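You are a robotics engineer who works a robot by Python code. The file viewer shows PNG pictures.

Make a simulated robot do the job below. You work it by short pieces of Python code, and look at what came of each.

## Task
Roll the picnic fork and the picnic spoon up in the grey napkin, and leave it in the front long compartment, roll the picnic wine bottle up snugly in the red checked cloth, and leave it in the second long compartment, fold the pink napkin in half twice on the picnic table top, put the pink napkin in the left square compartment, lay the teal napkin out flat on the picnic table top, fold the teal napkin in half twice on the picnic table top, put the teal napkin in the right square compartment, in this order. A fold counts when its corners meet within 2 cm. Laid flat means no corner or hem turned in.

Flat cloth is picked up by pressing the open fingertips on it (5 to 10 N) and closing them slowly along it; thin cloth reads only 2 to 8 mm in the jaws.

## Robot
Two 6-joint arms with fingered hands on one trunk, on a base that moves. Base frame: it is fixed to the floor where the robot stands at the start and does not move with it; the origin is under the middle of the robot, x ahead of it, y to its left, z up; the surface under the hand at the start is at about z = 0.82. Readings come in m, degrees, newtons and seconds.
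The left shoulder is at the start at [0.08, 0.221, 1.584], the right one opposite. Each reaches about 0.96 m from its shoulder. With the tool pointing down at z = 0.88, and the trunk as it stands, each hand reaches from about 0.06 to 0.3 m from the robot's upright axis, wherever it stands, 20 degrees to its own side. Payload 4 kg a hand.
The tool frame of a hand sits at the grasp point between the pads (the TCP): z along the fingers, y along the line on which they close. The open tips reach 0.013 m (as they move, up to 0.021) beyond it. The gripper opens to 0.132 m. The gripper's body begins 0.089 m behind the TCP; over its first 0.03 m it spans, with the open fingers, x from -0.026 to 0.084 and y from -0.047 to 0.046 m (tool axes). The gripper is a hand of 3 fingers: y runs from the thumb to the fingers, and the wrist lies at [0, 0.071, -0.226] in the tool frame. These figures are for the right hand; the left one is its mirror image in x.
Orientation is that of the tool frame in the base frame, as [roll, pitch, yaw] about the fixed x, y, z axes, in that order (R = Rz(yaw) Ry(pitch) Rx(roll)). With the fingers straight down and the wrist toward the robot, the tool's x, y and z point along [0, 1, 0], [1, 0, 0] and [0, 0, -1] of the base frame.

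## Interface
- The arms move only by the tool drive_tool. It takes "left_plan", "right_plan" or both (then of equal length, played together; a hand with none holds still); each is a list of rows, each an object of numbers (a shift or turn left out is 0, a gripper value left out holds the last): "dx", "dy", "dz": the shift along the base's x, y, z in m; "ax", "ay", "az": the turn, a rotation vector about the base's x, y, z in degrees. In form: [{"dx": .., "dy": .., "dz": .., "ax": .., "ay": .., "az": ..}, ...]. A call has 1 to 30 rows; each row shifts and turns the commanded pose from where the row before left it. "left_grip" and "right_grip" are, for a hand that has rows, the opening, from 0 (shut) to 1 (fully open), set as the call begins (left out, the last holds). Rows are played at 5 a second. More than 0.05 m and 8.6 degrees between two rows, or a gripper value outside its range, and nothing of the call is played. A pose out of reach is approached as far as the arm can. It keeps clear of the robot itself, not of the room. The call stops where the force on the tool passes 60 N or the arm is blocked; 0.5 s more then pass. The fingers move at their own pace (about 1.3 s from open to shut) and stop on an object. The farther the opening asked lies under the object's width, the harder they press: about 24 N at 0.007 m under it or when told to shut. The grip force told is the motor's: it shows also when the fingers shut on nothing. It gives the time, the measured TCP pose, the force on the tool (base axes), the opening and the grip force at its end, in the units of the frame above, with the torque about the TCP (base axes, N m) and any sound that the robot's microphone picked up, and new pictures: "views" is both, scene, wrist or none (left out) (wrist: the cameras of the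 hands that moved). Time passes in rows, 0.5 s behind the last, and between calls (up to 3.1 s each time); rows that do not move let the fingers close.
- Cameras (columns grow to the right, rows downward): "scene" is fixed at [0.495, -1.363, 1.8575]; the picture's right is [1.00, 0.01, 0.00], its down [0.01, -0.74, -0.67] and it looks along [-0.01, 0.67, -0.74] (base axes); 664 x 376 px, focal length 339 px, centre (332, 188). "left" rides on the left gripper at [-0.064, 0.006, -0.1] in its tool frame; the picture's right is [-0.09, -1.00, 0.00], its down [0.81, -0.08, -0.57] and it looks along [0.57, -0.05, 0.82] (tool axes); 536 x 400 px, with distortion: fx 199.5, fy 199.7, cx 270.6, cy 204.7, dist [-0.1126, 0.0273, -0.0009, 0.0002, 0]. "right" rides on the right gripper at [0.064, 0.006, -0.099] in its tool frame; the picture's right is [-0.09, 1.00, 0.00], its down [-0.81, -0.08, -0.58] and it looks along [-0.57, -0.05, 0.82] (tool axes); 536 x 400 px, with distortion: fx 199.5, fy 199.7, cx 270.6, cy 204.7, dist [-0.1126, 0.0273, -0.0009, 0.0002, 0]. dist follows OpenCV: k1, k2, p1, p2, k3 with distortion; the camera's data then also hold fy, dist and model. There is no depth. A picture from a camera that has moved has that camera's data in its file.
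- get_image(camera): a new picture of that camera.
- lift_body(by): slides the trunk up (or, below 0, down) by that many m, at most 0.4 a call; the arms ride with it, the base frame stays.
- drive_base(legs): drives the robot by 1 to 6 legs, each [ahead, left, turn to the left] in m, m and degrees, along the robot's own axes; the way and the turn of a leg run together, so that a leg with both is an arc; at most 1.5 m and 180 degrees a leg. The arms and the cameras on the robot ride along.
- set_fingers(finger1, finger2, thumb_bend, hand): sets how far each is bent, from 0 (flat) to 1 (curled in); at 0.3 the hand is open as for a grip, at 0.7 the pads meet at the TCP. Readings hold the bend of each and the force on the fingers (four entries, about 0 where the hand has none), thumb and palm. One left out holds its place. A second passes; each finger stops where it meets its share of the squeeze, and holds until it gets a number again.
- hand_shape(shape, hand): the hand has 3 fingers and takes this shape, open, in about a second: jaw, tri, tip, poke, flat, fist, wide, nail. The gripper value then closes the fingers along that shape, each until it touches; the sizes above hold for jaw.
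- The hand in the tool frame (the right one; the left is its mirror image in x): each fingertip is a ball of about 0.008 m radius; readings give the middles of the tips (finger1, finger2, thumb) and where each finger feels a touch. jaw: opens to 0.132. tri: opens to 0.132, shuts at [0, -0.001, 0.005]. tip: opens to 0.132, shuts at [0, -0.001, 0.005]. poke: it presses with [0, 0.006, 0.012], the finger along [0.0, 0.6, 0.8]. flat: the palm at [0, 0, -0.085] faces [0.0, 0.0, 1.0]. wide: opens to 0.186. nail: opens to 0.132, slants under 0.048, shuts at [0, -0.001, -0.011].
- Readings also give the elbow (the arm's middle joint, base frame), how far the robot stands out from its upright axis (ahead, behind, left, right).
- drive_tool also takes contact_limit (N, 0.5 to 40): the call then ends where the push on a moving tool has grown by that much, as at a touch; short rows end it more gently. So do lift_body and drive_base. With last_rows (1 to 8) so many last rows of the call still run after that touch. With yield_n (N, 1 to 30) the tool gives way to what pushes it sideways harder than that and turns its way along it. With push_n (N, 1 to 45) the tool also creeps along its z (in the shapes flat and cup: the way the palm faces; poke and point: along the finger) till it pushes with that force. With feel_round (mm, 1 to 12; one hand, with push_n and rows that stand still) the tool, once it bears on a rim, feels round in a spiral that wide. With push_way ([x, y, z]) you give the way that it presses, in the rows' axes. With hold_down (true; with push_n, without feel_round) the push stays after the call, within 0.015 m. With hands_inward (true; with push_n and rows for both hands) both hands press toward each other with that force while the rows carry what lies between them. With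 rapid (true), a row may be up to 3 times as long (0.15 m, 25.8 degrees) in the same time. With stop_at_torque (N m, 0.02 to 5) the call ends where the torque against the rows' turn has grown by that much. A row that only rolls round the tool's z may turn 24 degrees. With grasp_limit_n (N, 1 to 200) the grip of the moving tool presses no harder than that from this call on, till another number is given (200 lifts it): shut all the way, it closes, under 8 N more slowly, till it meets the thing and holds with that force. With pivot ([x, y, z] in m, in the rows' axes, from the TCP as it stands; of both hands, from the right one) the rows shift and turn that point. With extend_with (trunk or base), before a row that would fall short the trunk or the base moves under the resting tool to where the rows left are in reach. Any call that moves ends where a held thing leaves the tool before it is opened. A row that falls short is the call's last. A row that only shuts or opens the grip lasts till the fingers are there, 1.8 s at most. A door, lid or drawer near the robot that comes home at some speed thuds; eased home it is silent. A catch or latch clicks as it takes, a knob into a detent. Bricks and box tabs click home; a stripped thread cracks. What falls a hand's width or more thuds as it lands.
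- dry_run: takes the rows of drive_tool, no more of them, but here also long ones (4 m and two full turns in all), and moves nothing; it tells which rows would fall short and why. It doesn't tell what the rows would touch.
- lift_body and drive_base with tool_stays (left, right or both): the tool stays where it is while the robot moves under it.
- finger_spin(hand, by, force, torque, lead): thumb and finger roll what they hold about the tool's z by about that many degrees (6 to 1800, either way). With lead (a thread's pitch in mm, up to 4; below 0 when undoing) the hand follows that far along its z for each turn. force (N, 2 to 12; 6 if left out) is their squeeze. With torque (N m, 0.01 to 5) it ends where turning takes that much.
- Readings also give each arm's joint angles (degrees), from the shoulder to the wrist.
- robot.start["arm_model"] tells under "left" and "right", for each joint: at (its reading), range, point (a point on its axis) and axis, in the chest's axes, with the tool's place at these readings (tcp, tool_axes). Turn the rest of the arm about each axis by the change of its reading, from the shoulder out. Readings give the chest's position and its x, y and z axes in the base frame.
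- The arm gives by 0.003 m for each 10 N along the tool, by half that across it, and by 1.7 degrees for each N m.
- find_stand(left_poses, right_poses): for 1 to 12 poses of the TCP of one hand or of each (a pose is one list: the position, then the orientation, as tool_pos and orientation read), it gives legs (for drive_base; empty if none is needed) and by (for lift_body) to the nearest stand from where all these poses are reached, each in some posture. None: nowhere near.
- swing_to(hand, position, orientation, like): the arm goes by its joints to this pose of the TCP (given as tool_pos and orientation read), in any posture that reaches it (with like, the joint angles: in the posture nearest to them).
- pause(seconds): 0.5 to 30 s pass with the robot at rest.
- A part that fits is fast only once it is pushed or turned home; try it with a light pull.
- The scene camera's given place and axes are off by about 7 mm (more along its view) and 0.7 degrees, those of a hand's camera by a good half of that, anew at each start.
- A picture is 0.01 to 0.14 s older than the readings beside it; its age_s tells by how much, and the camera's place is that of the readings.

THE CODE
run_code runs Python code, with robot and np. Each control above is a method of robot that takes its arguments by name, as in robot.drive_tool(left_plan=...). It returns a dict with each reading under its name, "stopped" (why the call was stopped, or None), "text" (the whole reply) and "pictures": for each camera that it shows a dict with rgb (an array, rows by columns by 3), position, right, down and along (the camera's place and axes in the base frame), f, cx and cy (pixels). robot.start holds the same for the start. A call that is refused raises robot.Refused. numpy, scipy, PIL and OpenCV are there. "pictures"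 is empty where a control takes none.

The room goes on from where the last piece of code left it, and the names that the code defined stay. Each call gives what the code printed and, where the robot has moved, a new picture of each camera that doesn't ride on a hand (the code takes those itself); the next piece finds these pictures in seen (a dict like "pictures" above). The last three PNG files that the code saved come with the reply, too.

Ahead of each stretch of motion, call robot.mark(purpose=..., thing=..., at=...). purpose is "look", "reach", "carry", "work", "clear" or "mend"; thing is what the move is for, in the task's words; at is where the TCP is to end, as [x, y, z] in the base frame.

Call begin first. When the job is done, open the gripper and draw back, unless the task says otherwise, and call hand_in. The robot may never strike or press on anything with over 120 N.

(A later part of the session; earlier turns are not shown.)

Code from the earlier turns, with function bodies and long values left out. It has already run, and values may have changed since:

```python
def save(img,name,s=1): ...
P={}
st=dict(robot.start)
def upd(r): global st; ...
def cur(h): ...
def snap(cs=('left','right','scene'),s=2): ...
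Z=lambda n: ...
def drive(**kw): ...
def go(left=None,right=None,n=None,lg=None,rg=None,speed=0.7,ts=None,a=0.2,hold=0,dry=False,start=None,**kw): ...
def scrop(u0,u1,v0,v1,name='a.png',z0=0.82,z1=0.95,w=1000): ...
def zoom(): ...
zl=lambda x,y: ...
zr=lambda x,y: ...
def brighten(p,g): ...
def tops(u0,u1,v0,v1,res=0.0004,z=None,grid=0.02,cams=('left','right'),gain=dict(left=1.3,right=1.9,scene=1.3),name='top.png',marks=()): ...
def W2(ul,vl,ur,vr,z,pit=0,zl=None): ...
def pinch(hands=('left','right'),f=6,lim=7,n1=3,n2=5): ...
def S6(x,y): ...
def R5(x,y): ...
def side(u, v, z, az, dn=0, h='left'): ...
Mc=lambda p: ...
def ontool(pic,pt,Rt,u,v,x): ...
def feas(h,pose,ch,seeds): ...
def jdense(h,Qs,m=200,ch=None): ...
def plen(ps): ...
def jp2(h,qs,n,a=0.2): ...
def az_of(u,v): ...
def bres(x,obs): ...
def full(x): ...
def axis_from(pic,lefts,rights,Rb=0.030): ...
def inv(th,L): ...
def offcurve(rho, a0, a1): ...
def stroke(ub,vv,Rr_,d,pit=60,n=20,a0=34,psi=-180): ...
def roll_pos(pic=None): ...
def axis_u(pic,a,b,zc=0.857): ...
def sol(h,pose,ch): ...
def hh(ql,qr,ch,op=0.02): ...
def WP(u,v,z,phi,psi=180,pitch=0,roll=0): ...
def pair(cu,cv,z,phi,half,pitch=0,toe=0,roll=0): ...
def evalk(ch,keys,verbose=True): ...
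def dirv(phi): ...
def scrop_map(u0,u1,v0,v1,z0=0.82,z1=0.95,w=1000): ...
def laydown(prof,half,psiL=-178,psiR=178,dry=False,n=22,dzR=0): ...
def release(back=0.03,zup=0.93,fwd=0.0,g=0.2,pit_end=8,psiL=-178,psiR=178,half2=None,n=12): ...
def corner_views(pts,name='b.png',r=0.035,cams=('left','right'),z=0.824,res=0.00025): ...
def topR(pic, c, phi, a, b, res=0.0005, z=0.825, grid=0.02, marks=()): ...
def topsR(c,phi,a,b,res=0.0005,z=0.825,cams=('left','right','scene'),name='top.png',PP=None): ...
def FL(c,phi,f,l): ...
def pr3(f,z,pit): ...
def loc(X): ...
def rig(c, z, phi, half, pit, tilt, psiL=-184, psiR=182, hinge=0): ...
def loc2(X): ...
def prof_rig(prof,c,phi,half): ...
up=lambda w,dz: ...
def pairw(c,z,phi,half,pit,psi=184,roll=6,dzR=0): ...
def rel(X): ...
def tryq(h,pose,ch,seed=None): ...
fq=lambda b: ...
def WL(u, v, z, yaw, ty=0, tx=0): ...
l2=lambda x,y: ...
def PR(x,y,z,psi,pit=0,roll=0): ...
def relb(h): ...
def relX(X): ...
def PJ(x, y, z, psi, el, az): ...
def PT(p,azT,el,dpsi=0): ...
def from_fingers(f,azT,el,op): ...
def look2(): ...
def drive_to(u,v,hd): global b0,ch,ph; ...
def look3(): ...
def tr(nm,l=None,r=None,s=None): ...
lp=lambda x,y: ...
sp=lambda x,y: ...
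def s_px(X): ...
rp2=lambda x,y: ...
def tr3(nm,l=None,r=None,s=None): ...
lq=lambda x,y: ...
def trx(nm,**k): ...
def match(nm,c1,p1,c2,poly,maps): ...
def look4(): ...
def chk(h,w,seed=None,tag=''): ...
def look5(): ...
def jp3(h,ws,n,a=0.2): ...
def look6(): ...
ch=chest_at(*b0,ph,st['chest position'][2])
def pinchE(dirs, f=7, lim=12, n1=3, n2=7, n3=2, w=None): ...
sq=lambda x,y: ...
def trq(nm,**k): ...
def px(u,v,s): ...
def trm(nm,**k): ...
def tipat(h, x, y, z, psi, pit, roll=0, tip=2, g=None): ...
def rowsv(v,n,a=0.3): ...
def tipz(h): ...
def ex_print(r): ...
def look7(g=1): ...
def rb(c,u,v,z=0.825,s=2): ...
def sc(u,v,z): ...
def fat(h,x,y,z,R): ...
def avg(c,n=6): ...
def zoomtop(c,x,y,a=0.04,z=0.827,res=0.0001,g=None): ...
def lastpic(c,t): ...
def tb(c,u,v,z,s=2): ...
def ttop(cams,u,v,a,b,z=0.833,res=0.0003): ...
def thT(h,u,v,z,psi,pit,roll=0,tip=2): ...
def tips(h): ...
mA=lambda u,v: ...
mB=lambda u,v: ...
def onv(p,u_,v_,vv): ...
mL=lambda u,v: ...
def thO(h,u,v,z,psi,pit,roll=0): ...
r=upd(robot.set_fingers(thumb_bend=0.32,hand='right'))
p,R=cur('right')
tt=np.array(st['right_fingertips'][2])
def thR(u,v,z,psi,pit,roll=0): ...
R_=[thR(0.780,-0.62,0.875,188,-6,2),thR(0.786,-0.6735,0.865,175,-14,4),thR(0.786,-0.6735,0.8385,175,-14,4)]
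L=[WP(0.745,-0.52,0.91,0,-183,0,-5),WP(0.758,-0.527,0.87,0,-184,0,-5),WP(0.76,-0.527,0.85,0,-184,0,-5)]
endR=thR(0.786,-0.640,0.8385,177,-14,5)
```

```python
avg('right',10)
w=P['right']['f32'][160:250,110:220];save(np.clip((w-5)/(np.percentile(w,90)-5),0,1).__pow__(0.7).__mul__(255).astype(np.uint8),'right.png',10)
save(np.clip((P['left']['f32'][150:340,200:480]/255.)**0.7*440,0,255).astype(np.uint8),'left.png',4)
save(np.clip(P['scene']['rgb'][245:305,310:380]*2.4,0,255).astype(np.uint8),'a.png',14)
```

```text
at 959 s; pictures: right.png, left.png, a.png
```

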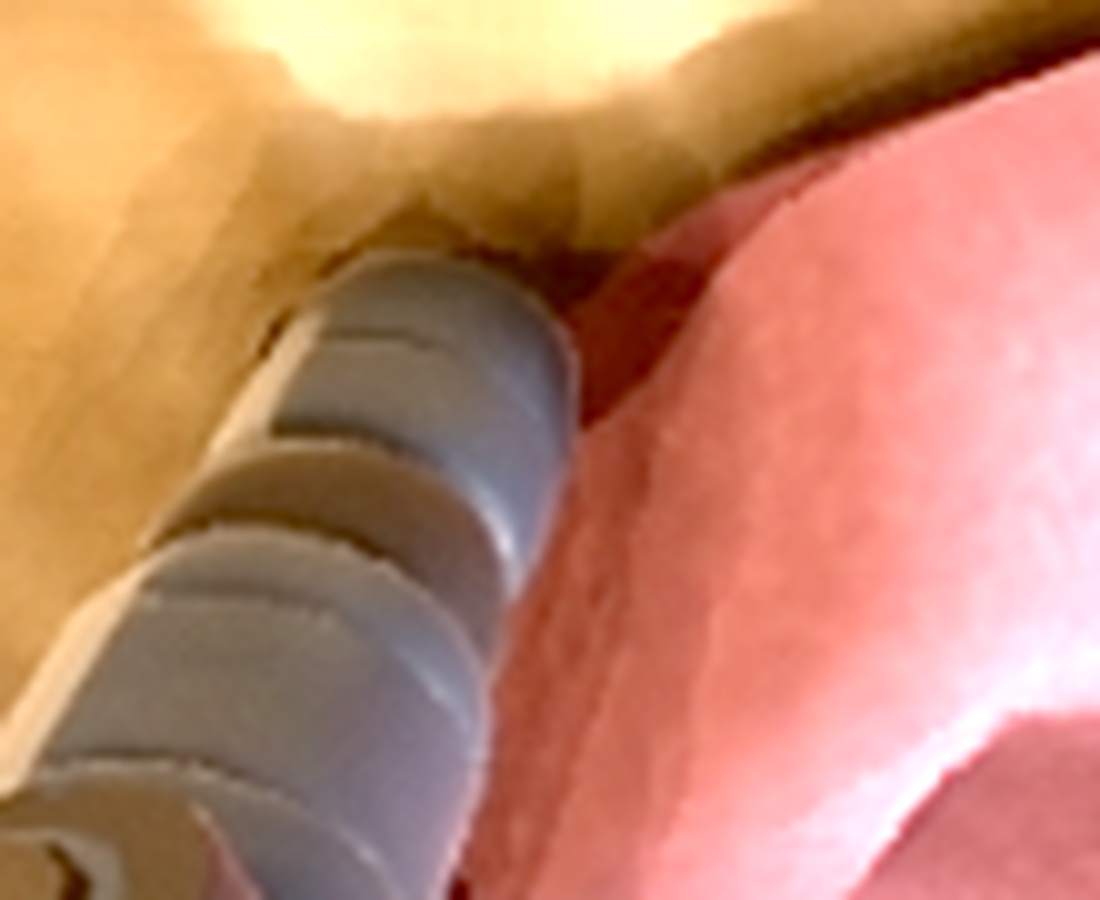

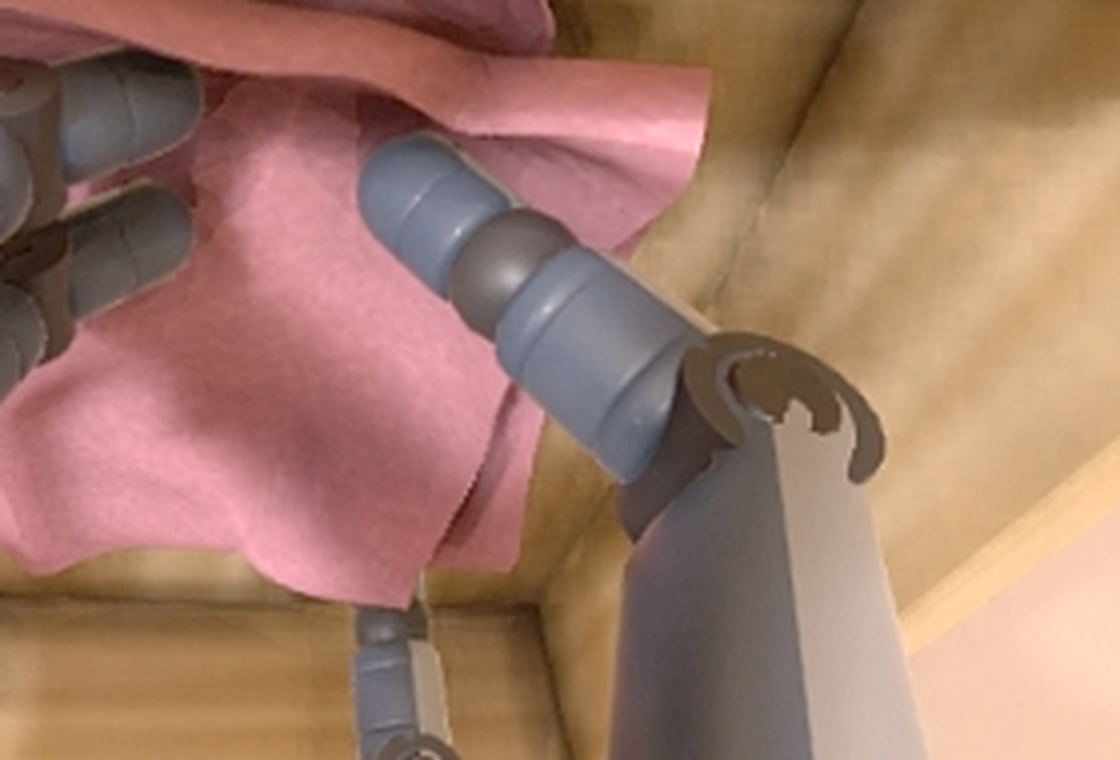

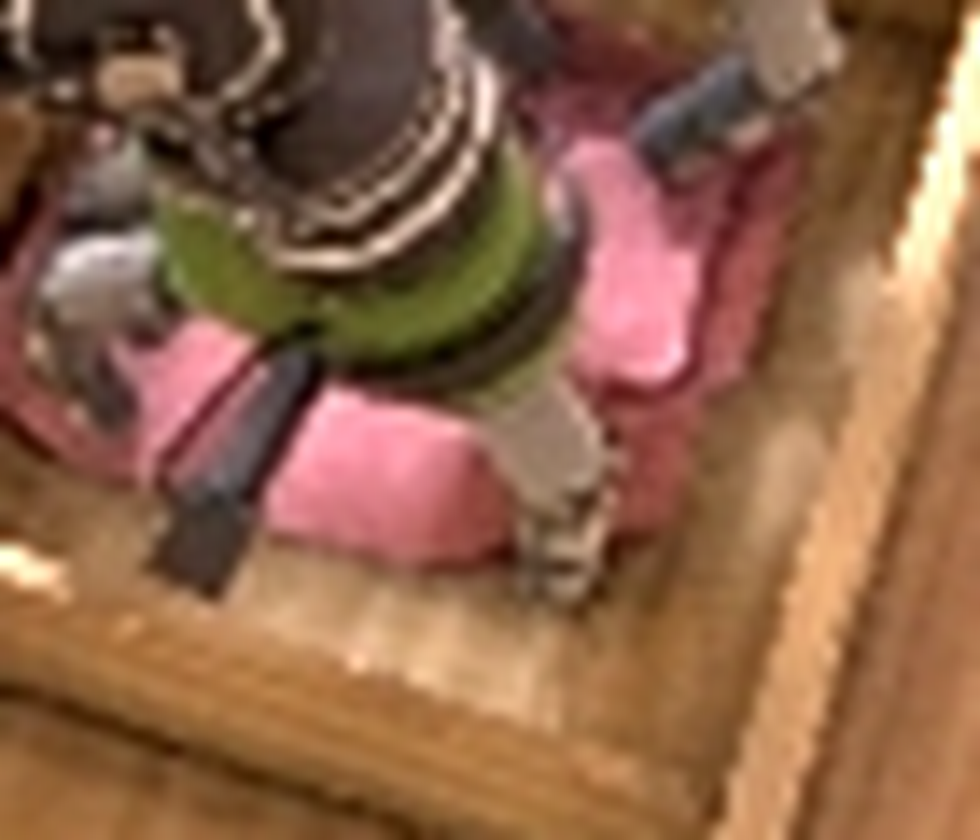

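```python
e2=[thR(0.788,-0.634,0.845,178,-14,5),thR(0.788,-0.626,0.852,179,-14,6)]
print(evalk(ch,[(cur('left'),e2[-1])]))
go(right=e2,n=5)
print(tips('right'),st['right_force'])
avg('right',10);avg('left',3);snap(['scene'])
w=P['right']['f32'][150:270,100:260];save(np.clip((w-5)/(np.percentile(w,90)-5),0,1).__pow__(0.7).__mul__(255).astype(np.uint8),'right.png',7)
ttop(['right','left'],0.76,-0.61,0.08,0.08,z=0.830,res=0.00024)
save(np.clip(P['scene']['rgb'][245:305,310:380]*2.4,0,255).astype(np.uint8),'a.png',14)
```

```text
[-23, 5, 90, -11, -56, -156] [-19, 6, 94, -4, -74, -159] hh 0.028
True
[array([ 0.685, -0.637,  0.876]), array([ 0.684, -0.613,  0.879]), array([ 0.789, -0.625,  0.853])] [0.0, 0.0, 0.1]
at 961 s; pictures: scene, right.png, top.png, a.png
```

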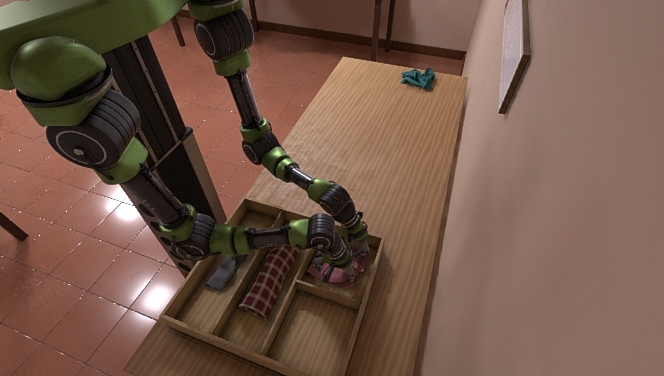

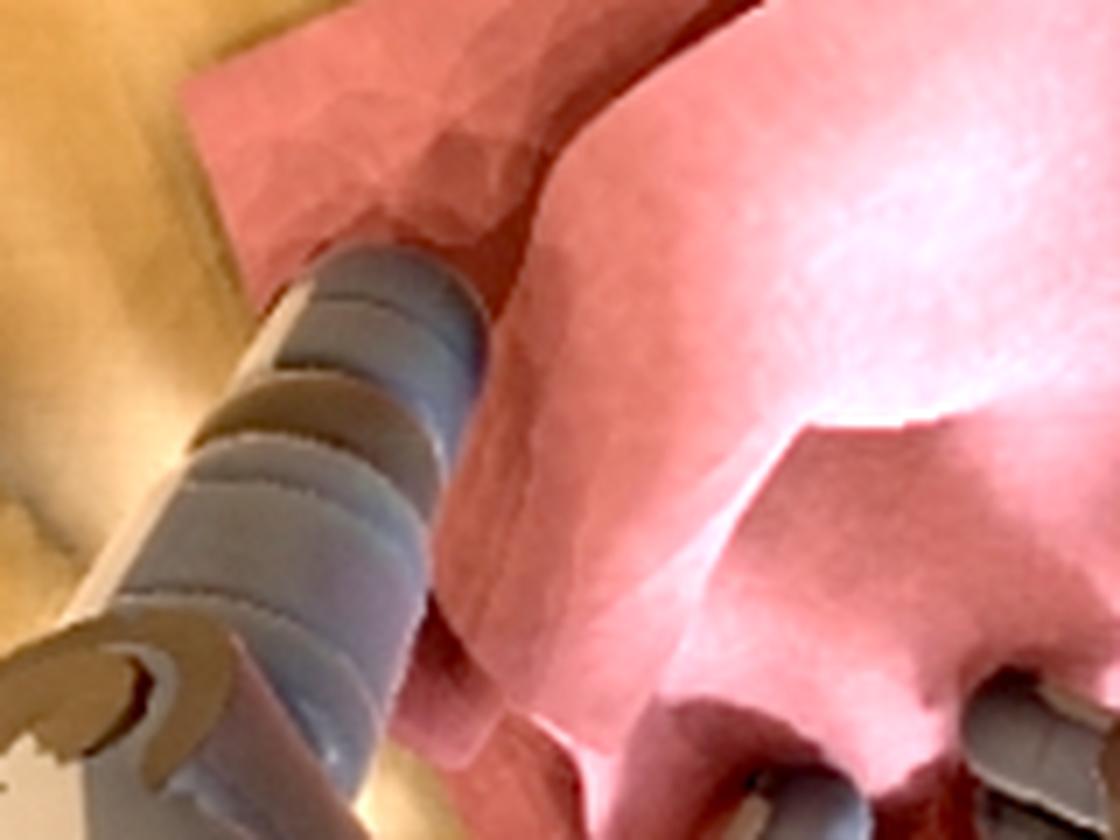

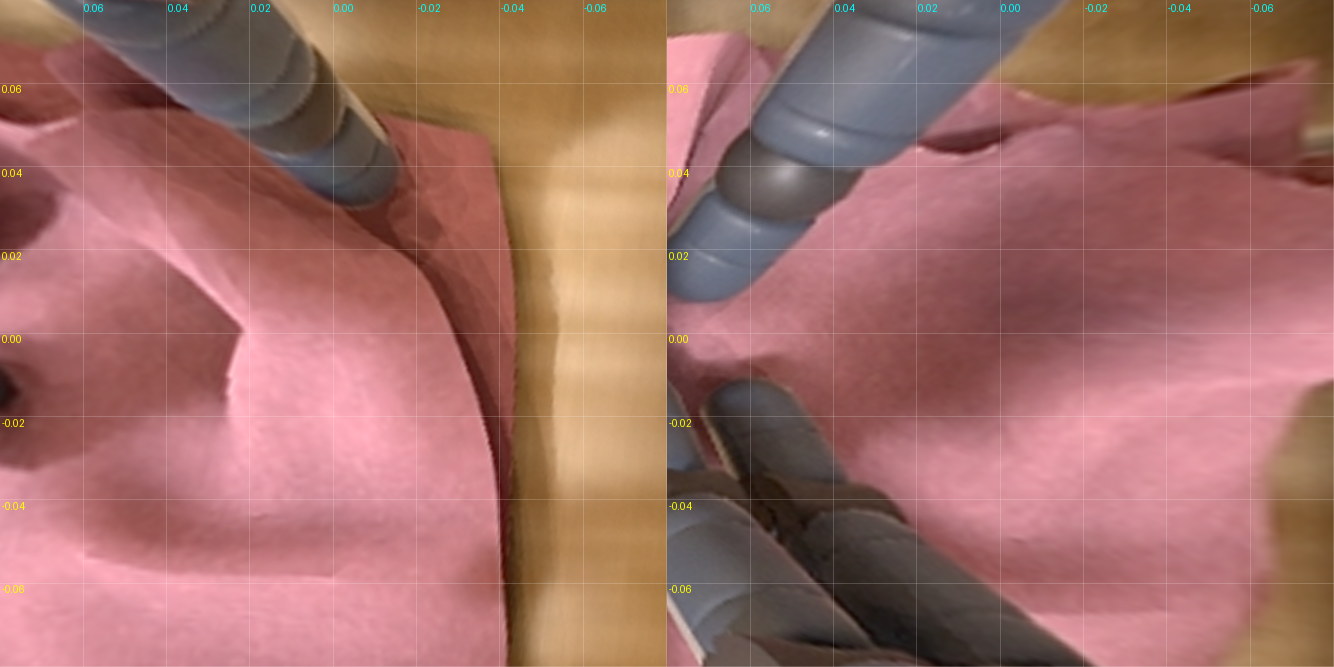

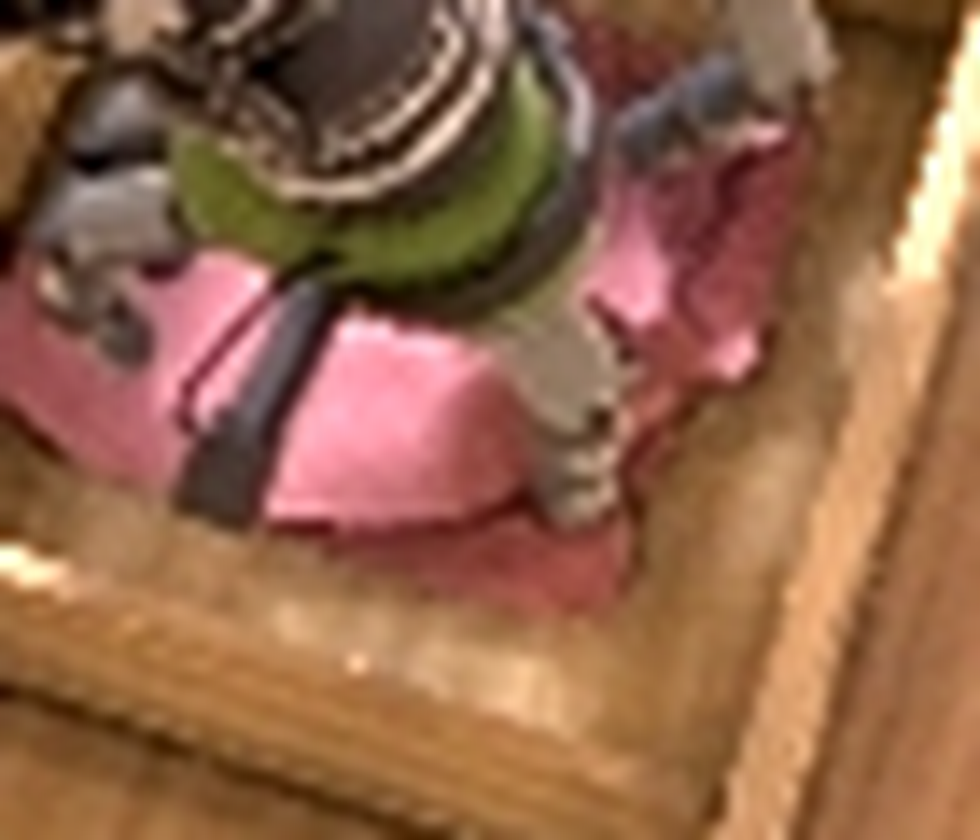

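```python
e2=[thR(0.788,-0.640,0.846,178,-14,5),thR(0.788,-0.660,0.848,177,-14,4),thR(0.786,-0.664,0.885,178,-10,4)]
go(right=e2,n=9)
p,R=cur('left')
go(left=[(p+[0,0,0.02],R),WP(0.77,-0.52,0.91,0,-183,0,-5)],n=5)
avg('right',6);avg('left',3);snap(['scene'])
w=P['right']['f32'][110:310,90:350];save(np.clip((w-5)/(np.percentile(w,90)-5),0,1).__pow__(0.7).__mul__(255).astype(np.uint8),'right.png',4.4)
ttop(['right','left'],0.76,-0.61,0.08,0.08,z=0.832,res=0.00024)
save(np.clip((P['left']['f32'][110:340,150:480]/255.)**0.7*440,0,255).astype(np.uint8),'left.png',3.5)
```

```text
at 965 s; pictures: scene, right.png, top.png, left.png
```

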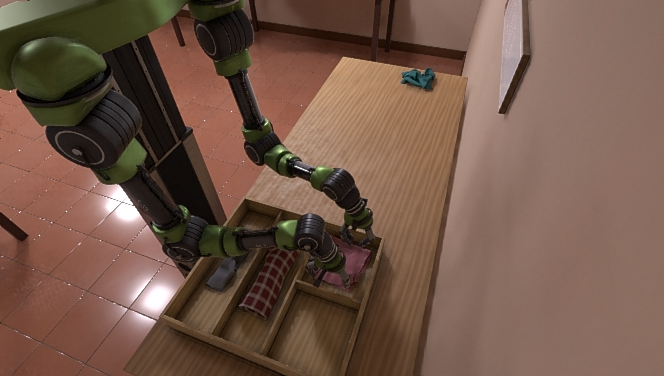

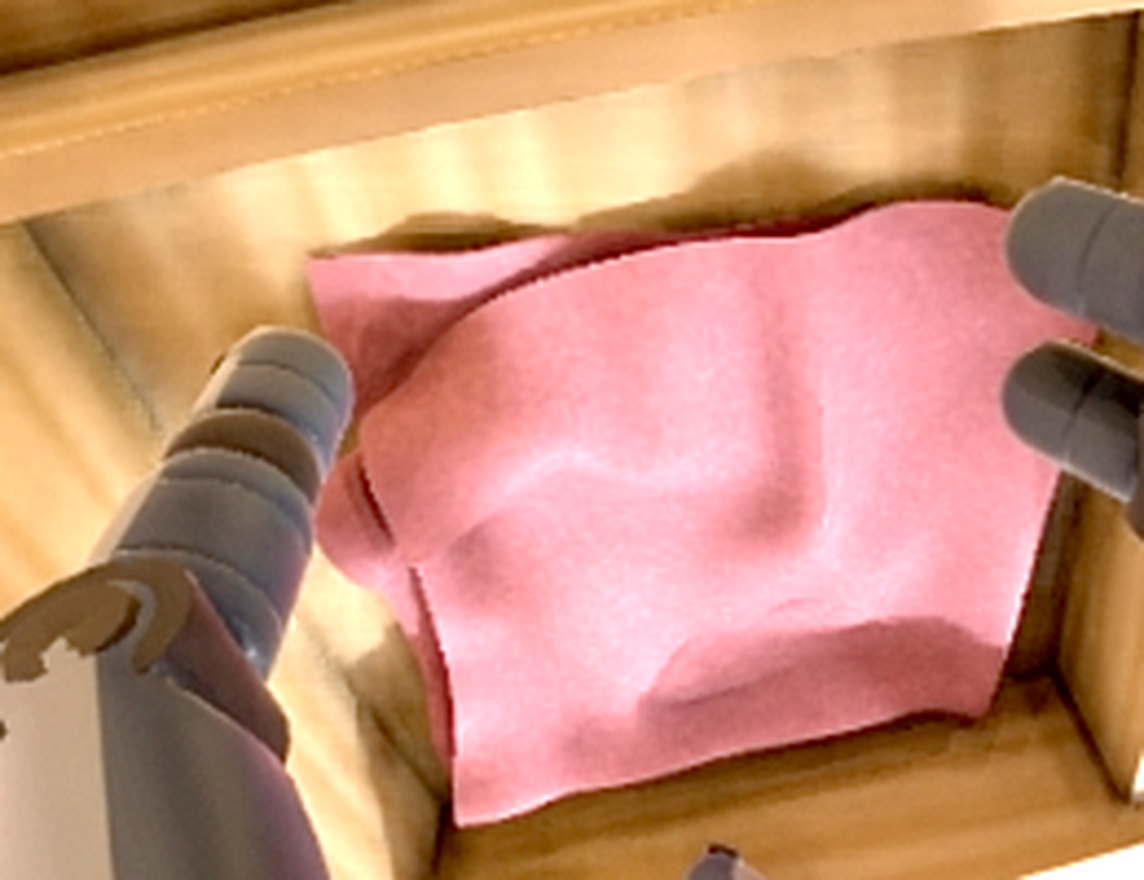

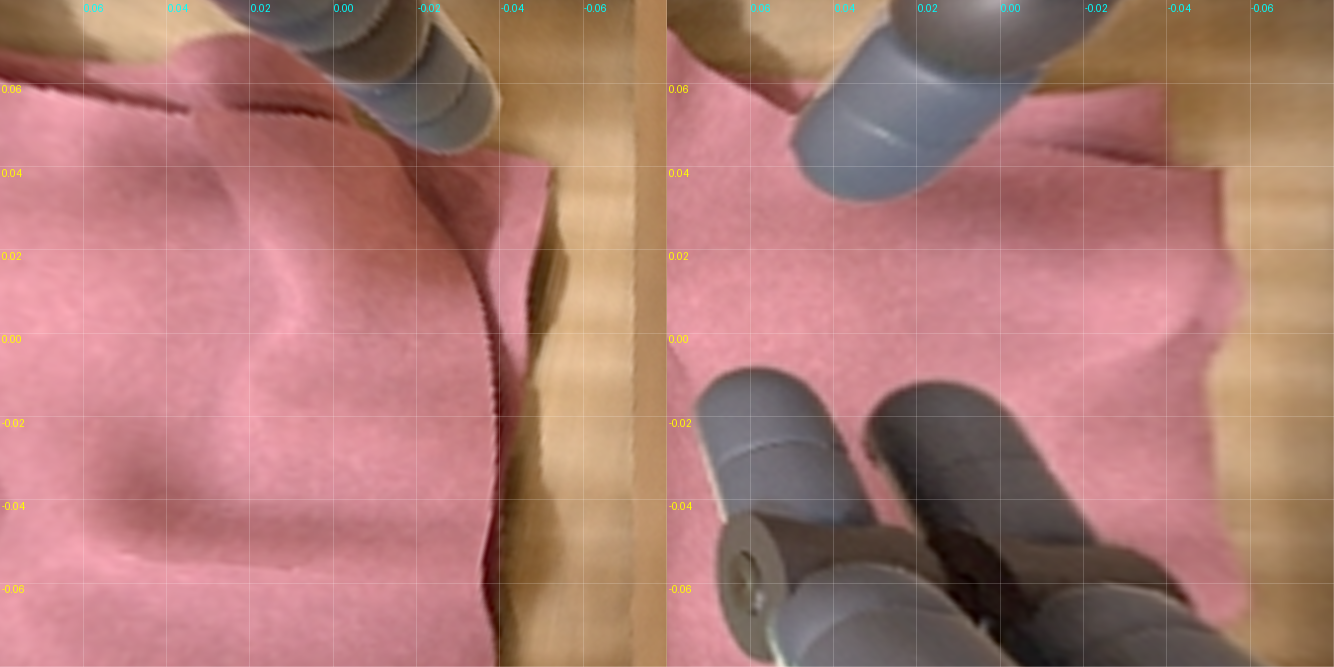

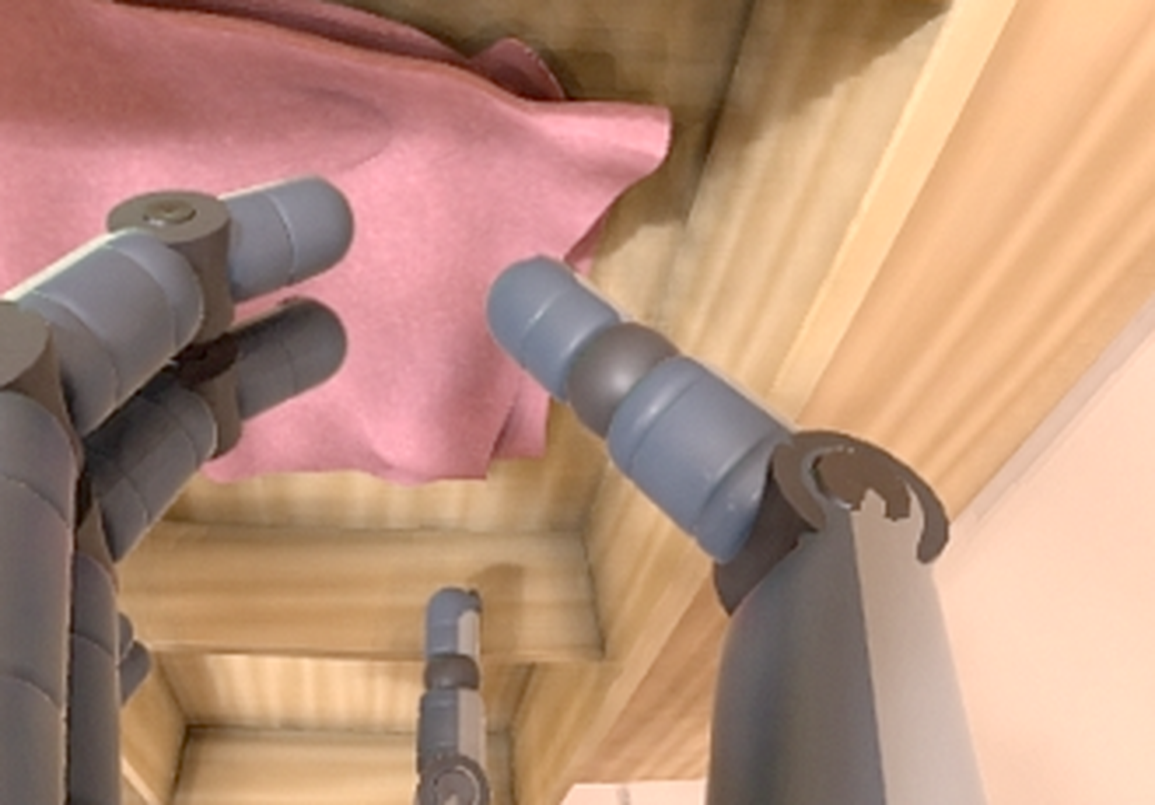

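```python
R_=[WP(0.765,-0.657,0.885,0,186,0,1),WP(0.776,-0.656,0.866,0,189,-1,0),WP(0.776,-0.656,0.849,0,189,-1,0)]
robot.mark(purpose='mend',thing='pink napkin',at=R_[-1][0].tolist())
go(right=R_,n=8,rg=0.2,ts=[0,3,5,6.5])
drive(right_plan=Z(4),push_n=6)
print(tips('right'),st['right_force'])
drive(right_plan=Z(6),right_grip=0,push_n=6,grasp_limit_n=10)
print(tips('right'),st['right_force'],st['right_opening'])
avg('right',3)
w=P['right']['f32'][110:290,140:380];save(np.clip((w-5)/(np.percentile(w,90)-5),0,1).__pow__(0.7).__mul__(255).astype(np.uint8),'a.png',4.4)
go(right=[WP(0.770,-0.650,0.872,0,186,0,0)],n=5)
avg('right',6);avg('left',3);snap(['scene'])
w=P['right']['f32'][110:290,140:380];save(np.clip((w-5)/(np.percentile(w,90)-5),0,1).__pow__(0.7).__mul__(255).astype(np.uint8),'right.png',4.4)
save(np.clip((P['left']['f32'][110:340,150:480]/255.)**0.7*440,0,255).astype(np.uint8),'left.png',3.5)
```

```text
right n 8 ik err 0.0001 margin 0.9 maxdq 4.7 end [ -17.    5.   90.   -6.  -57. -171.]
[array([ 0.757, -0.672,  0.84 ]), array([ 0.754, -0.648,  0.841]), array([ 0.797, -0.653,  0.84 ])] [-0.7, -0.7, 6.3]
[array([ 0.777, -0.667,  0.839]), array([ 0.768, -0.645,  0.841]), array([ 0.782, -0.654,  0.84 ])] [-0.1, 0.0, 6.8] 0.0
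at 971 s; pictures: scene, a.png, right.png, left.png
```

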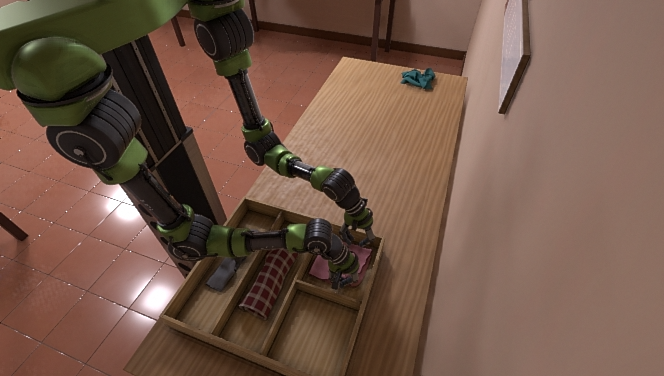

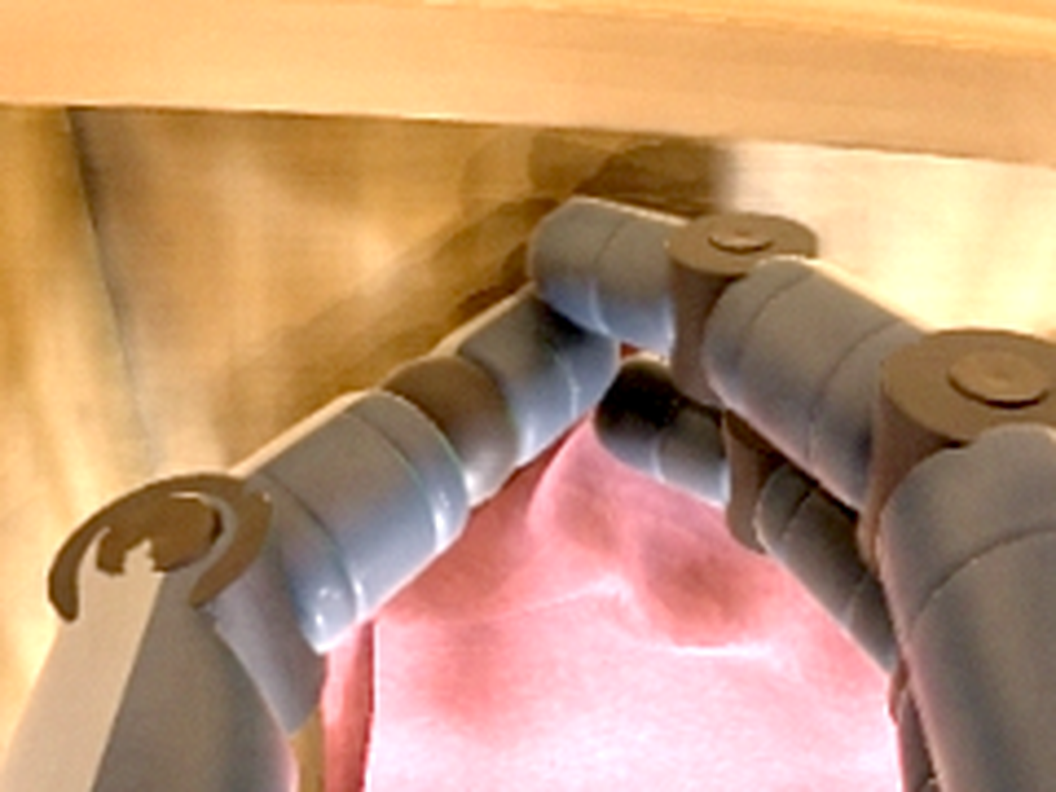

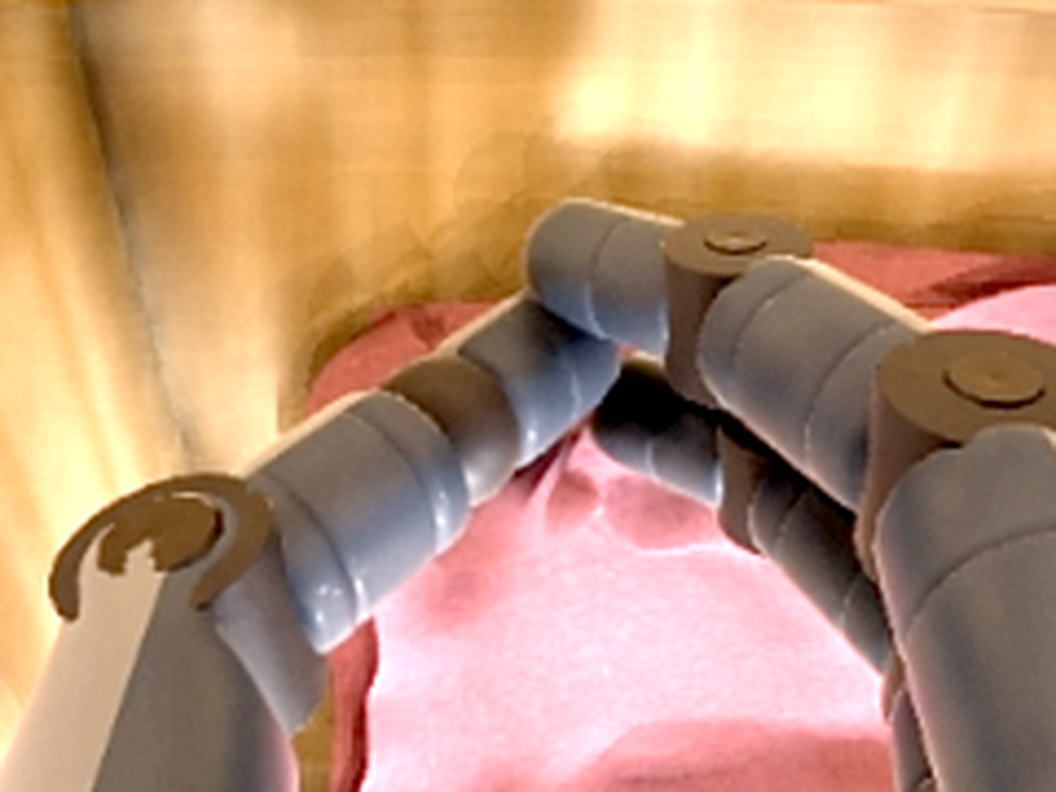

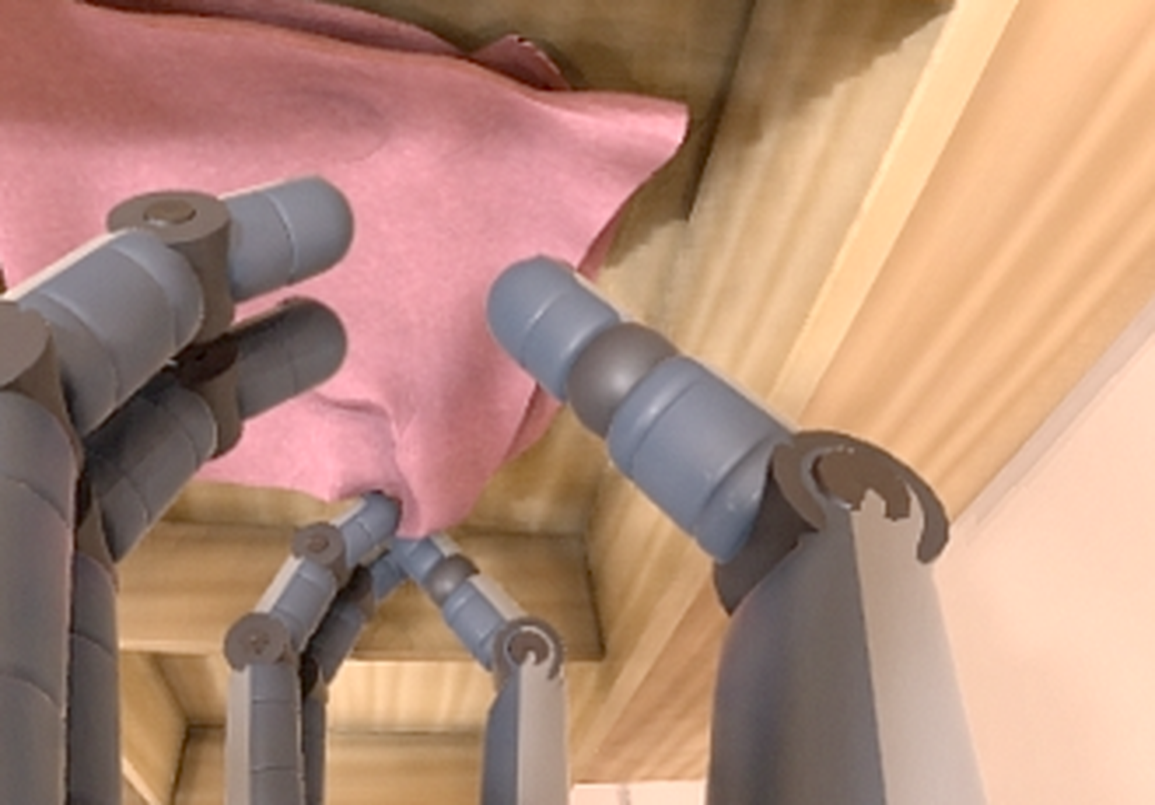

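```python
avg('right',10)
w=P['right']['f32'][130:290,170:420];save(np.clip((w-5)/(np.percentile(w,90)-5),0,1).__pow__(0.7).__mul__(255).astype(np.uint8),'right.png',5)
save(np.clip(P['scene']['rgb'][245:305,310:380]*2.4,0,255).astype(np.uint8),'a.png',14)
ttop(['right','left'],0.76,-0.61,0.08,0.08,z=0.830,res=0.00024)
```

```text
at 971 s; pictures: right.png, a.png, top.png
```

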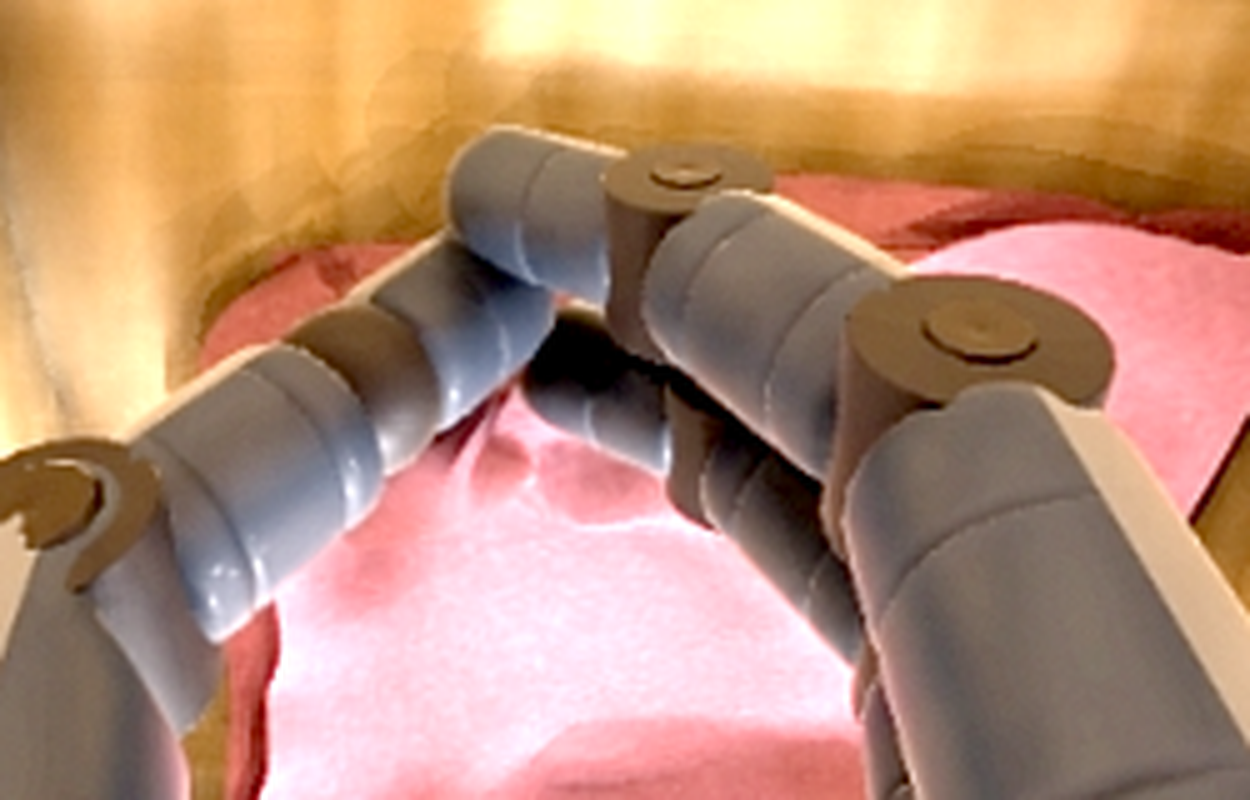

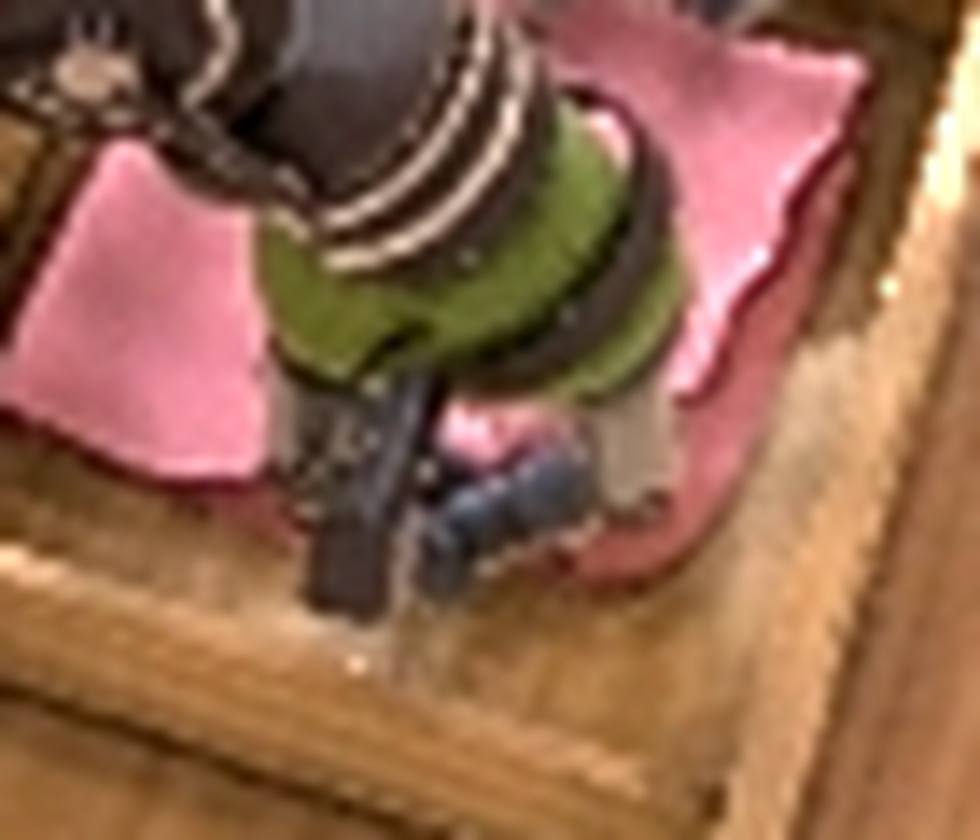

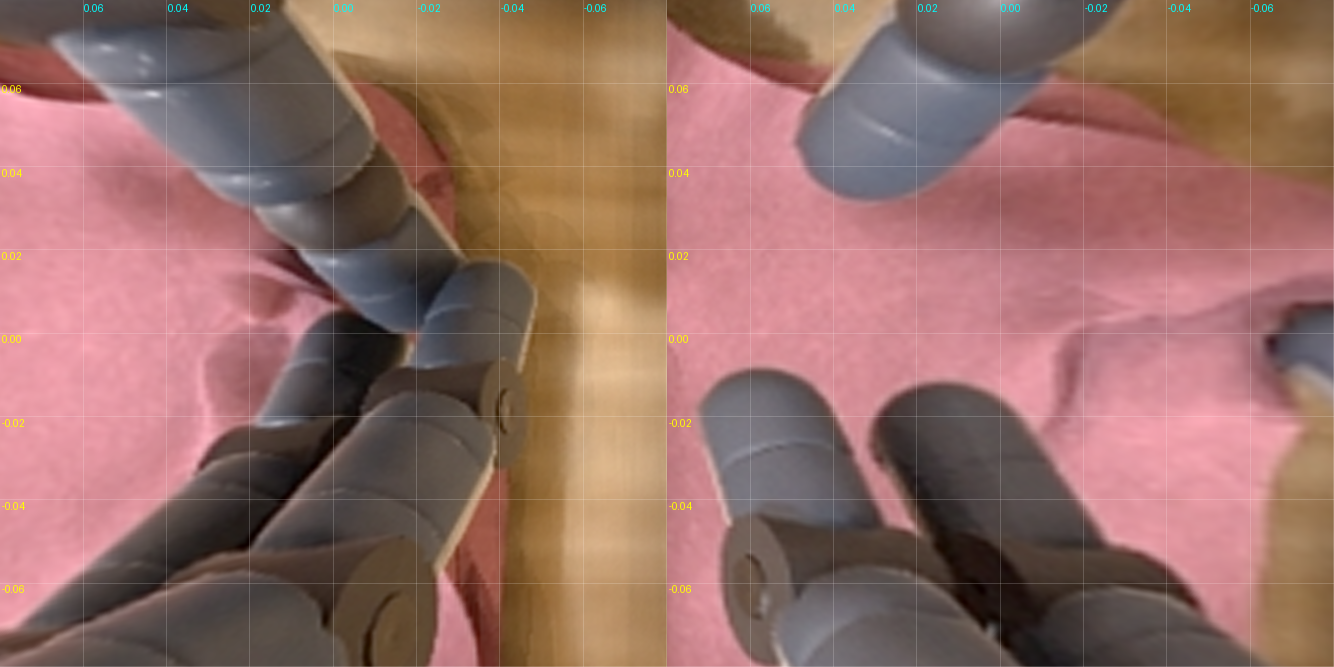

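```python
w_=WP(0.762,-0.612,0.882,0,184,0,0)
l=WP(0.77,-0.49,0.935,0,-183,0,-5)
print(evalk(ch,[(l,w_)]))
go([l],[w_],n=6)
avg('right',8);avg('left',3);snap(['scene'])
w=P['right']['f32'][90:260,140:400];save(np.clip((w-5)/(np.percentile(w,90)-5),0,1).__pow__(0.7).__mul__(255).astype(np.uint8),'right.png',4.6)
save(np.clip(P['scene']['rgb'][245:305,310:380]*2.4,0,255).astype(np.uint8),'a.png',14)
ttop(['right','left'],0.76,-0.61,0.08,0.08,z=0.830,res=0.00024)
```

```text
[-17, 6, 104, -6, -69, -164] [-24, 6, 94, -14, -63, -158] hh 0.043
True
at 973 s; pictures: scene, right.png, a.png, top.png
```

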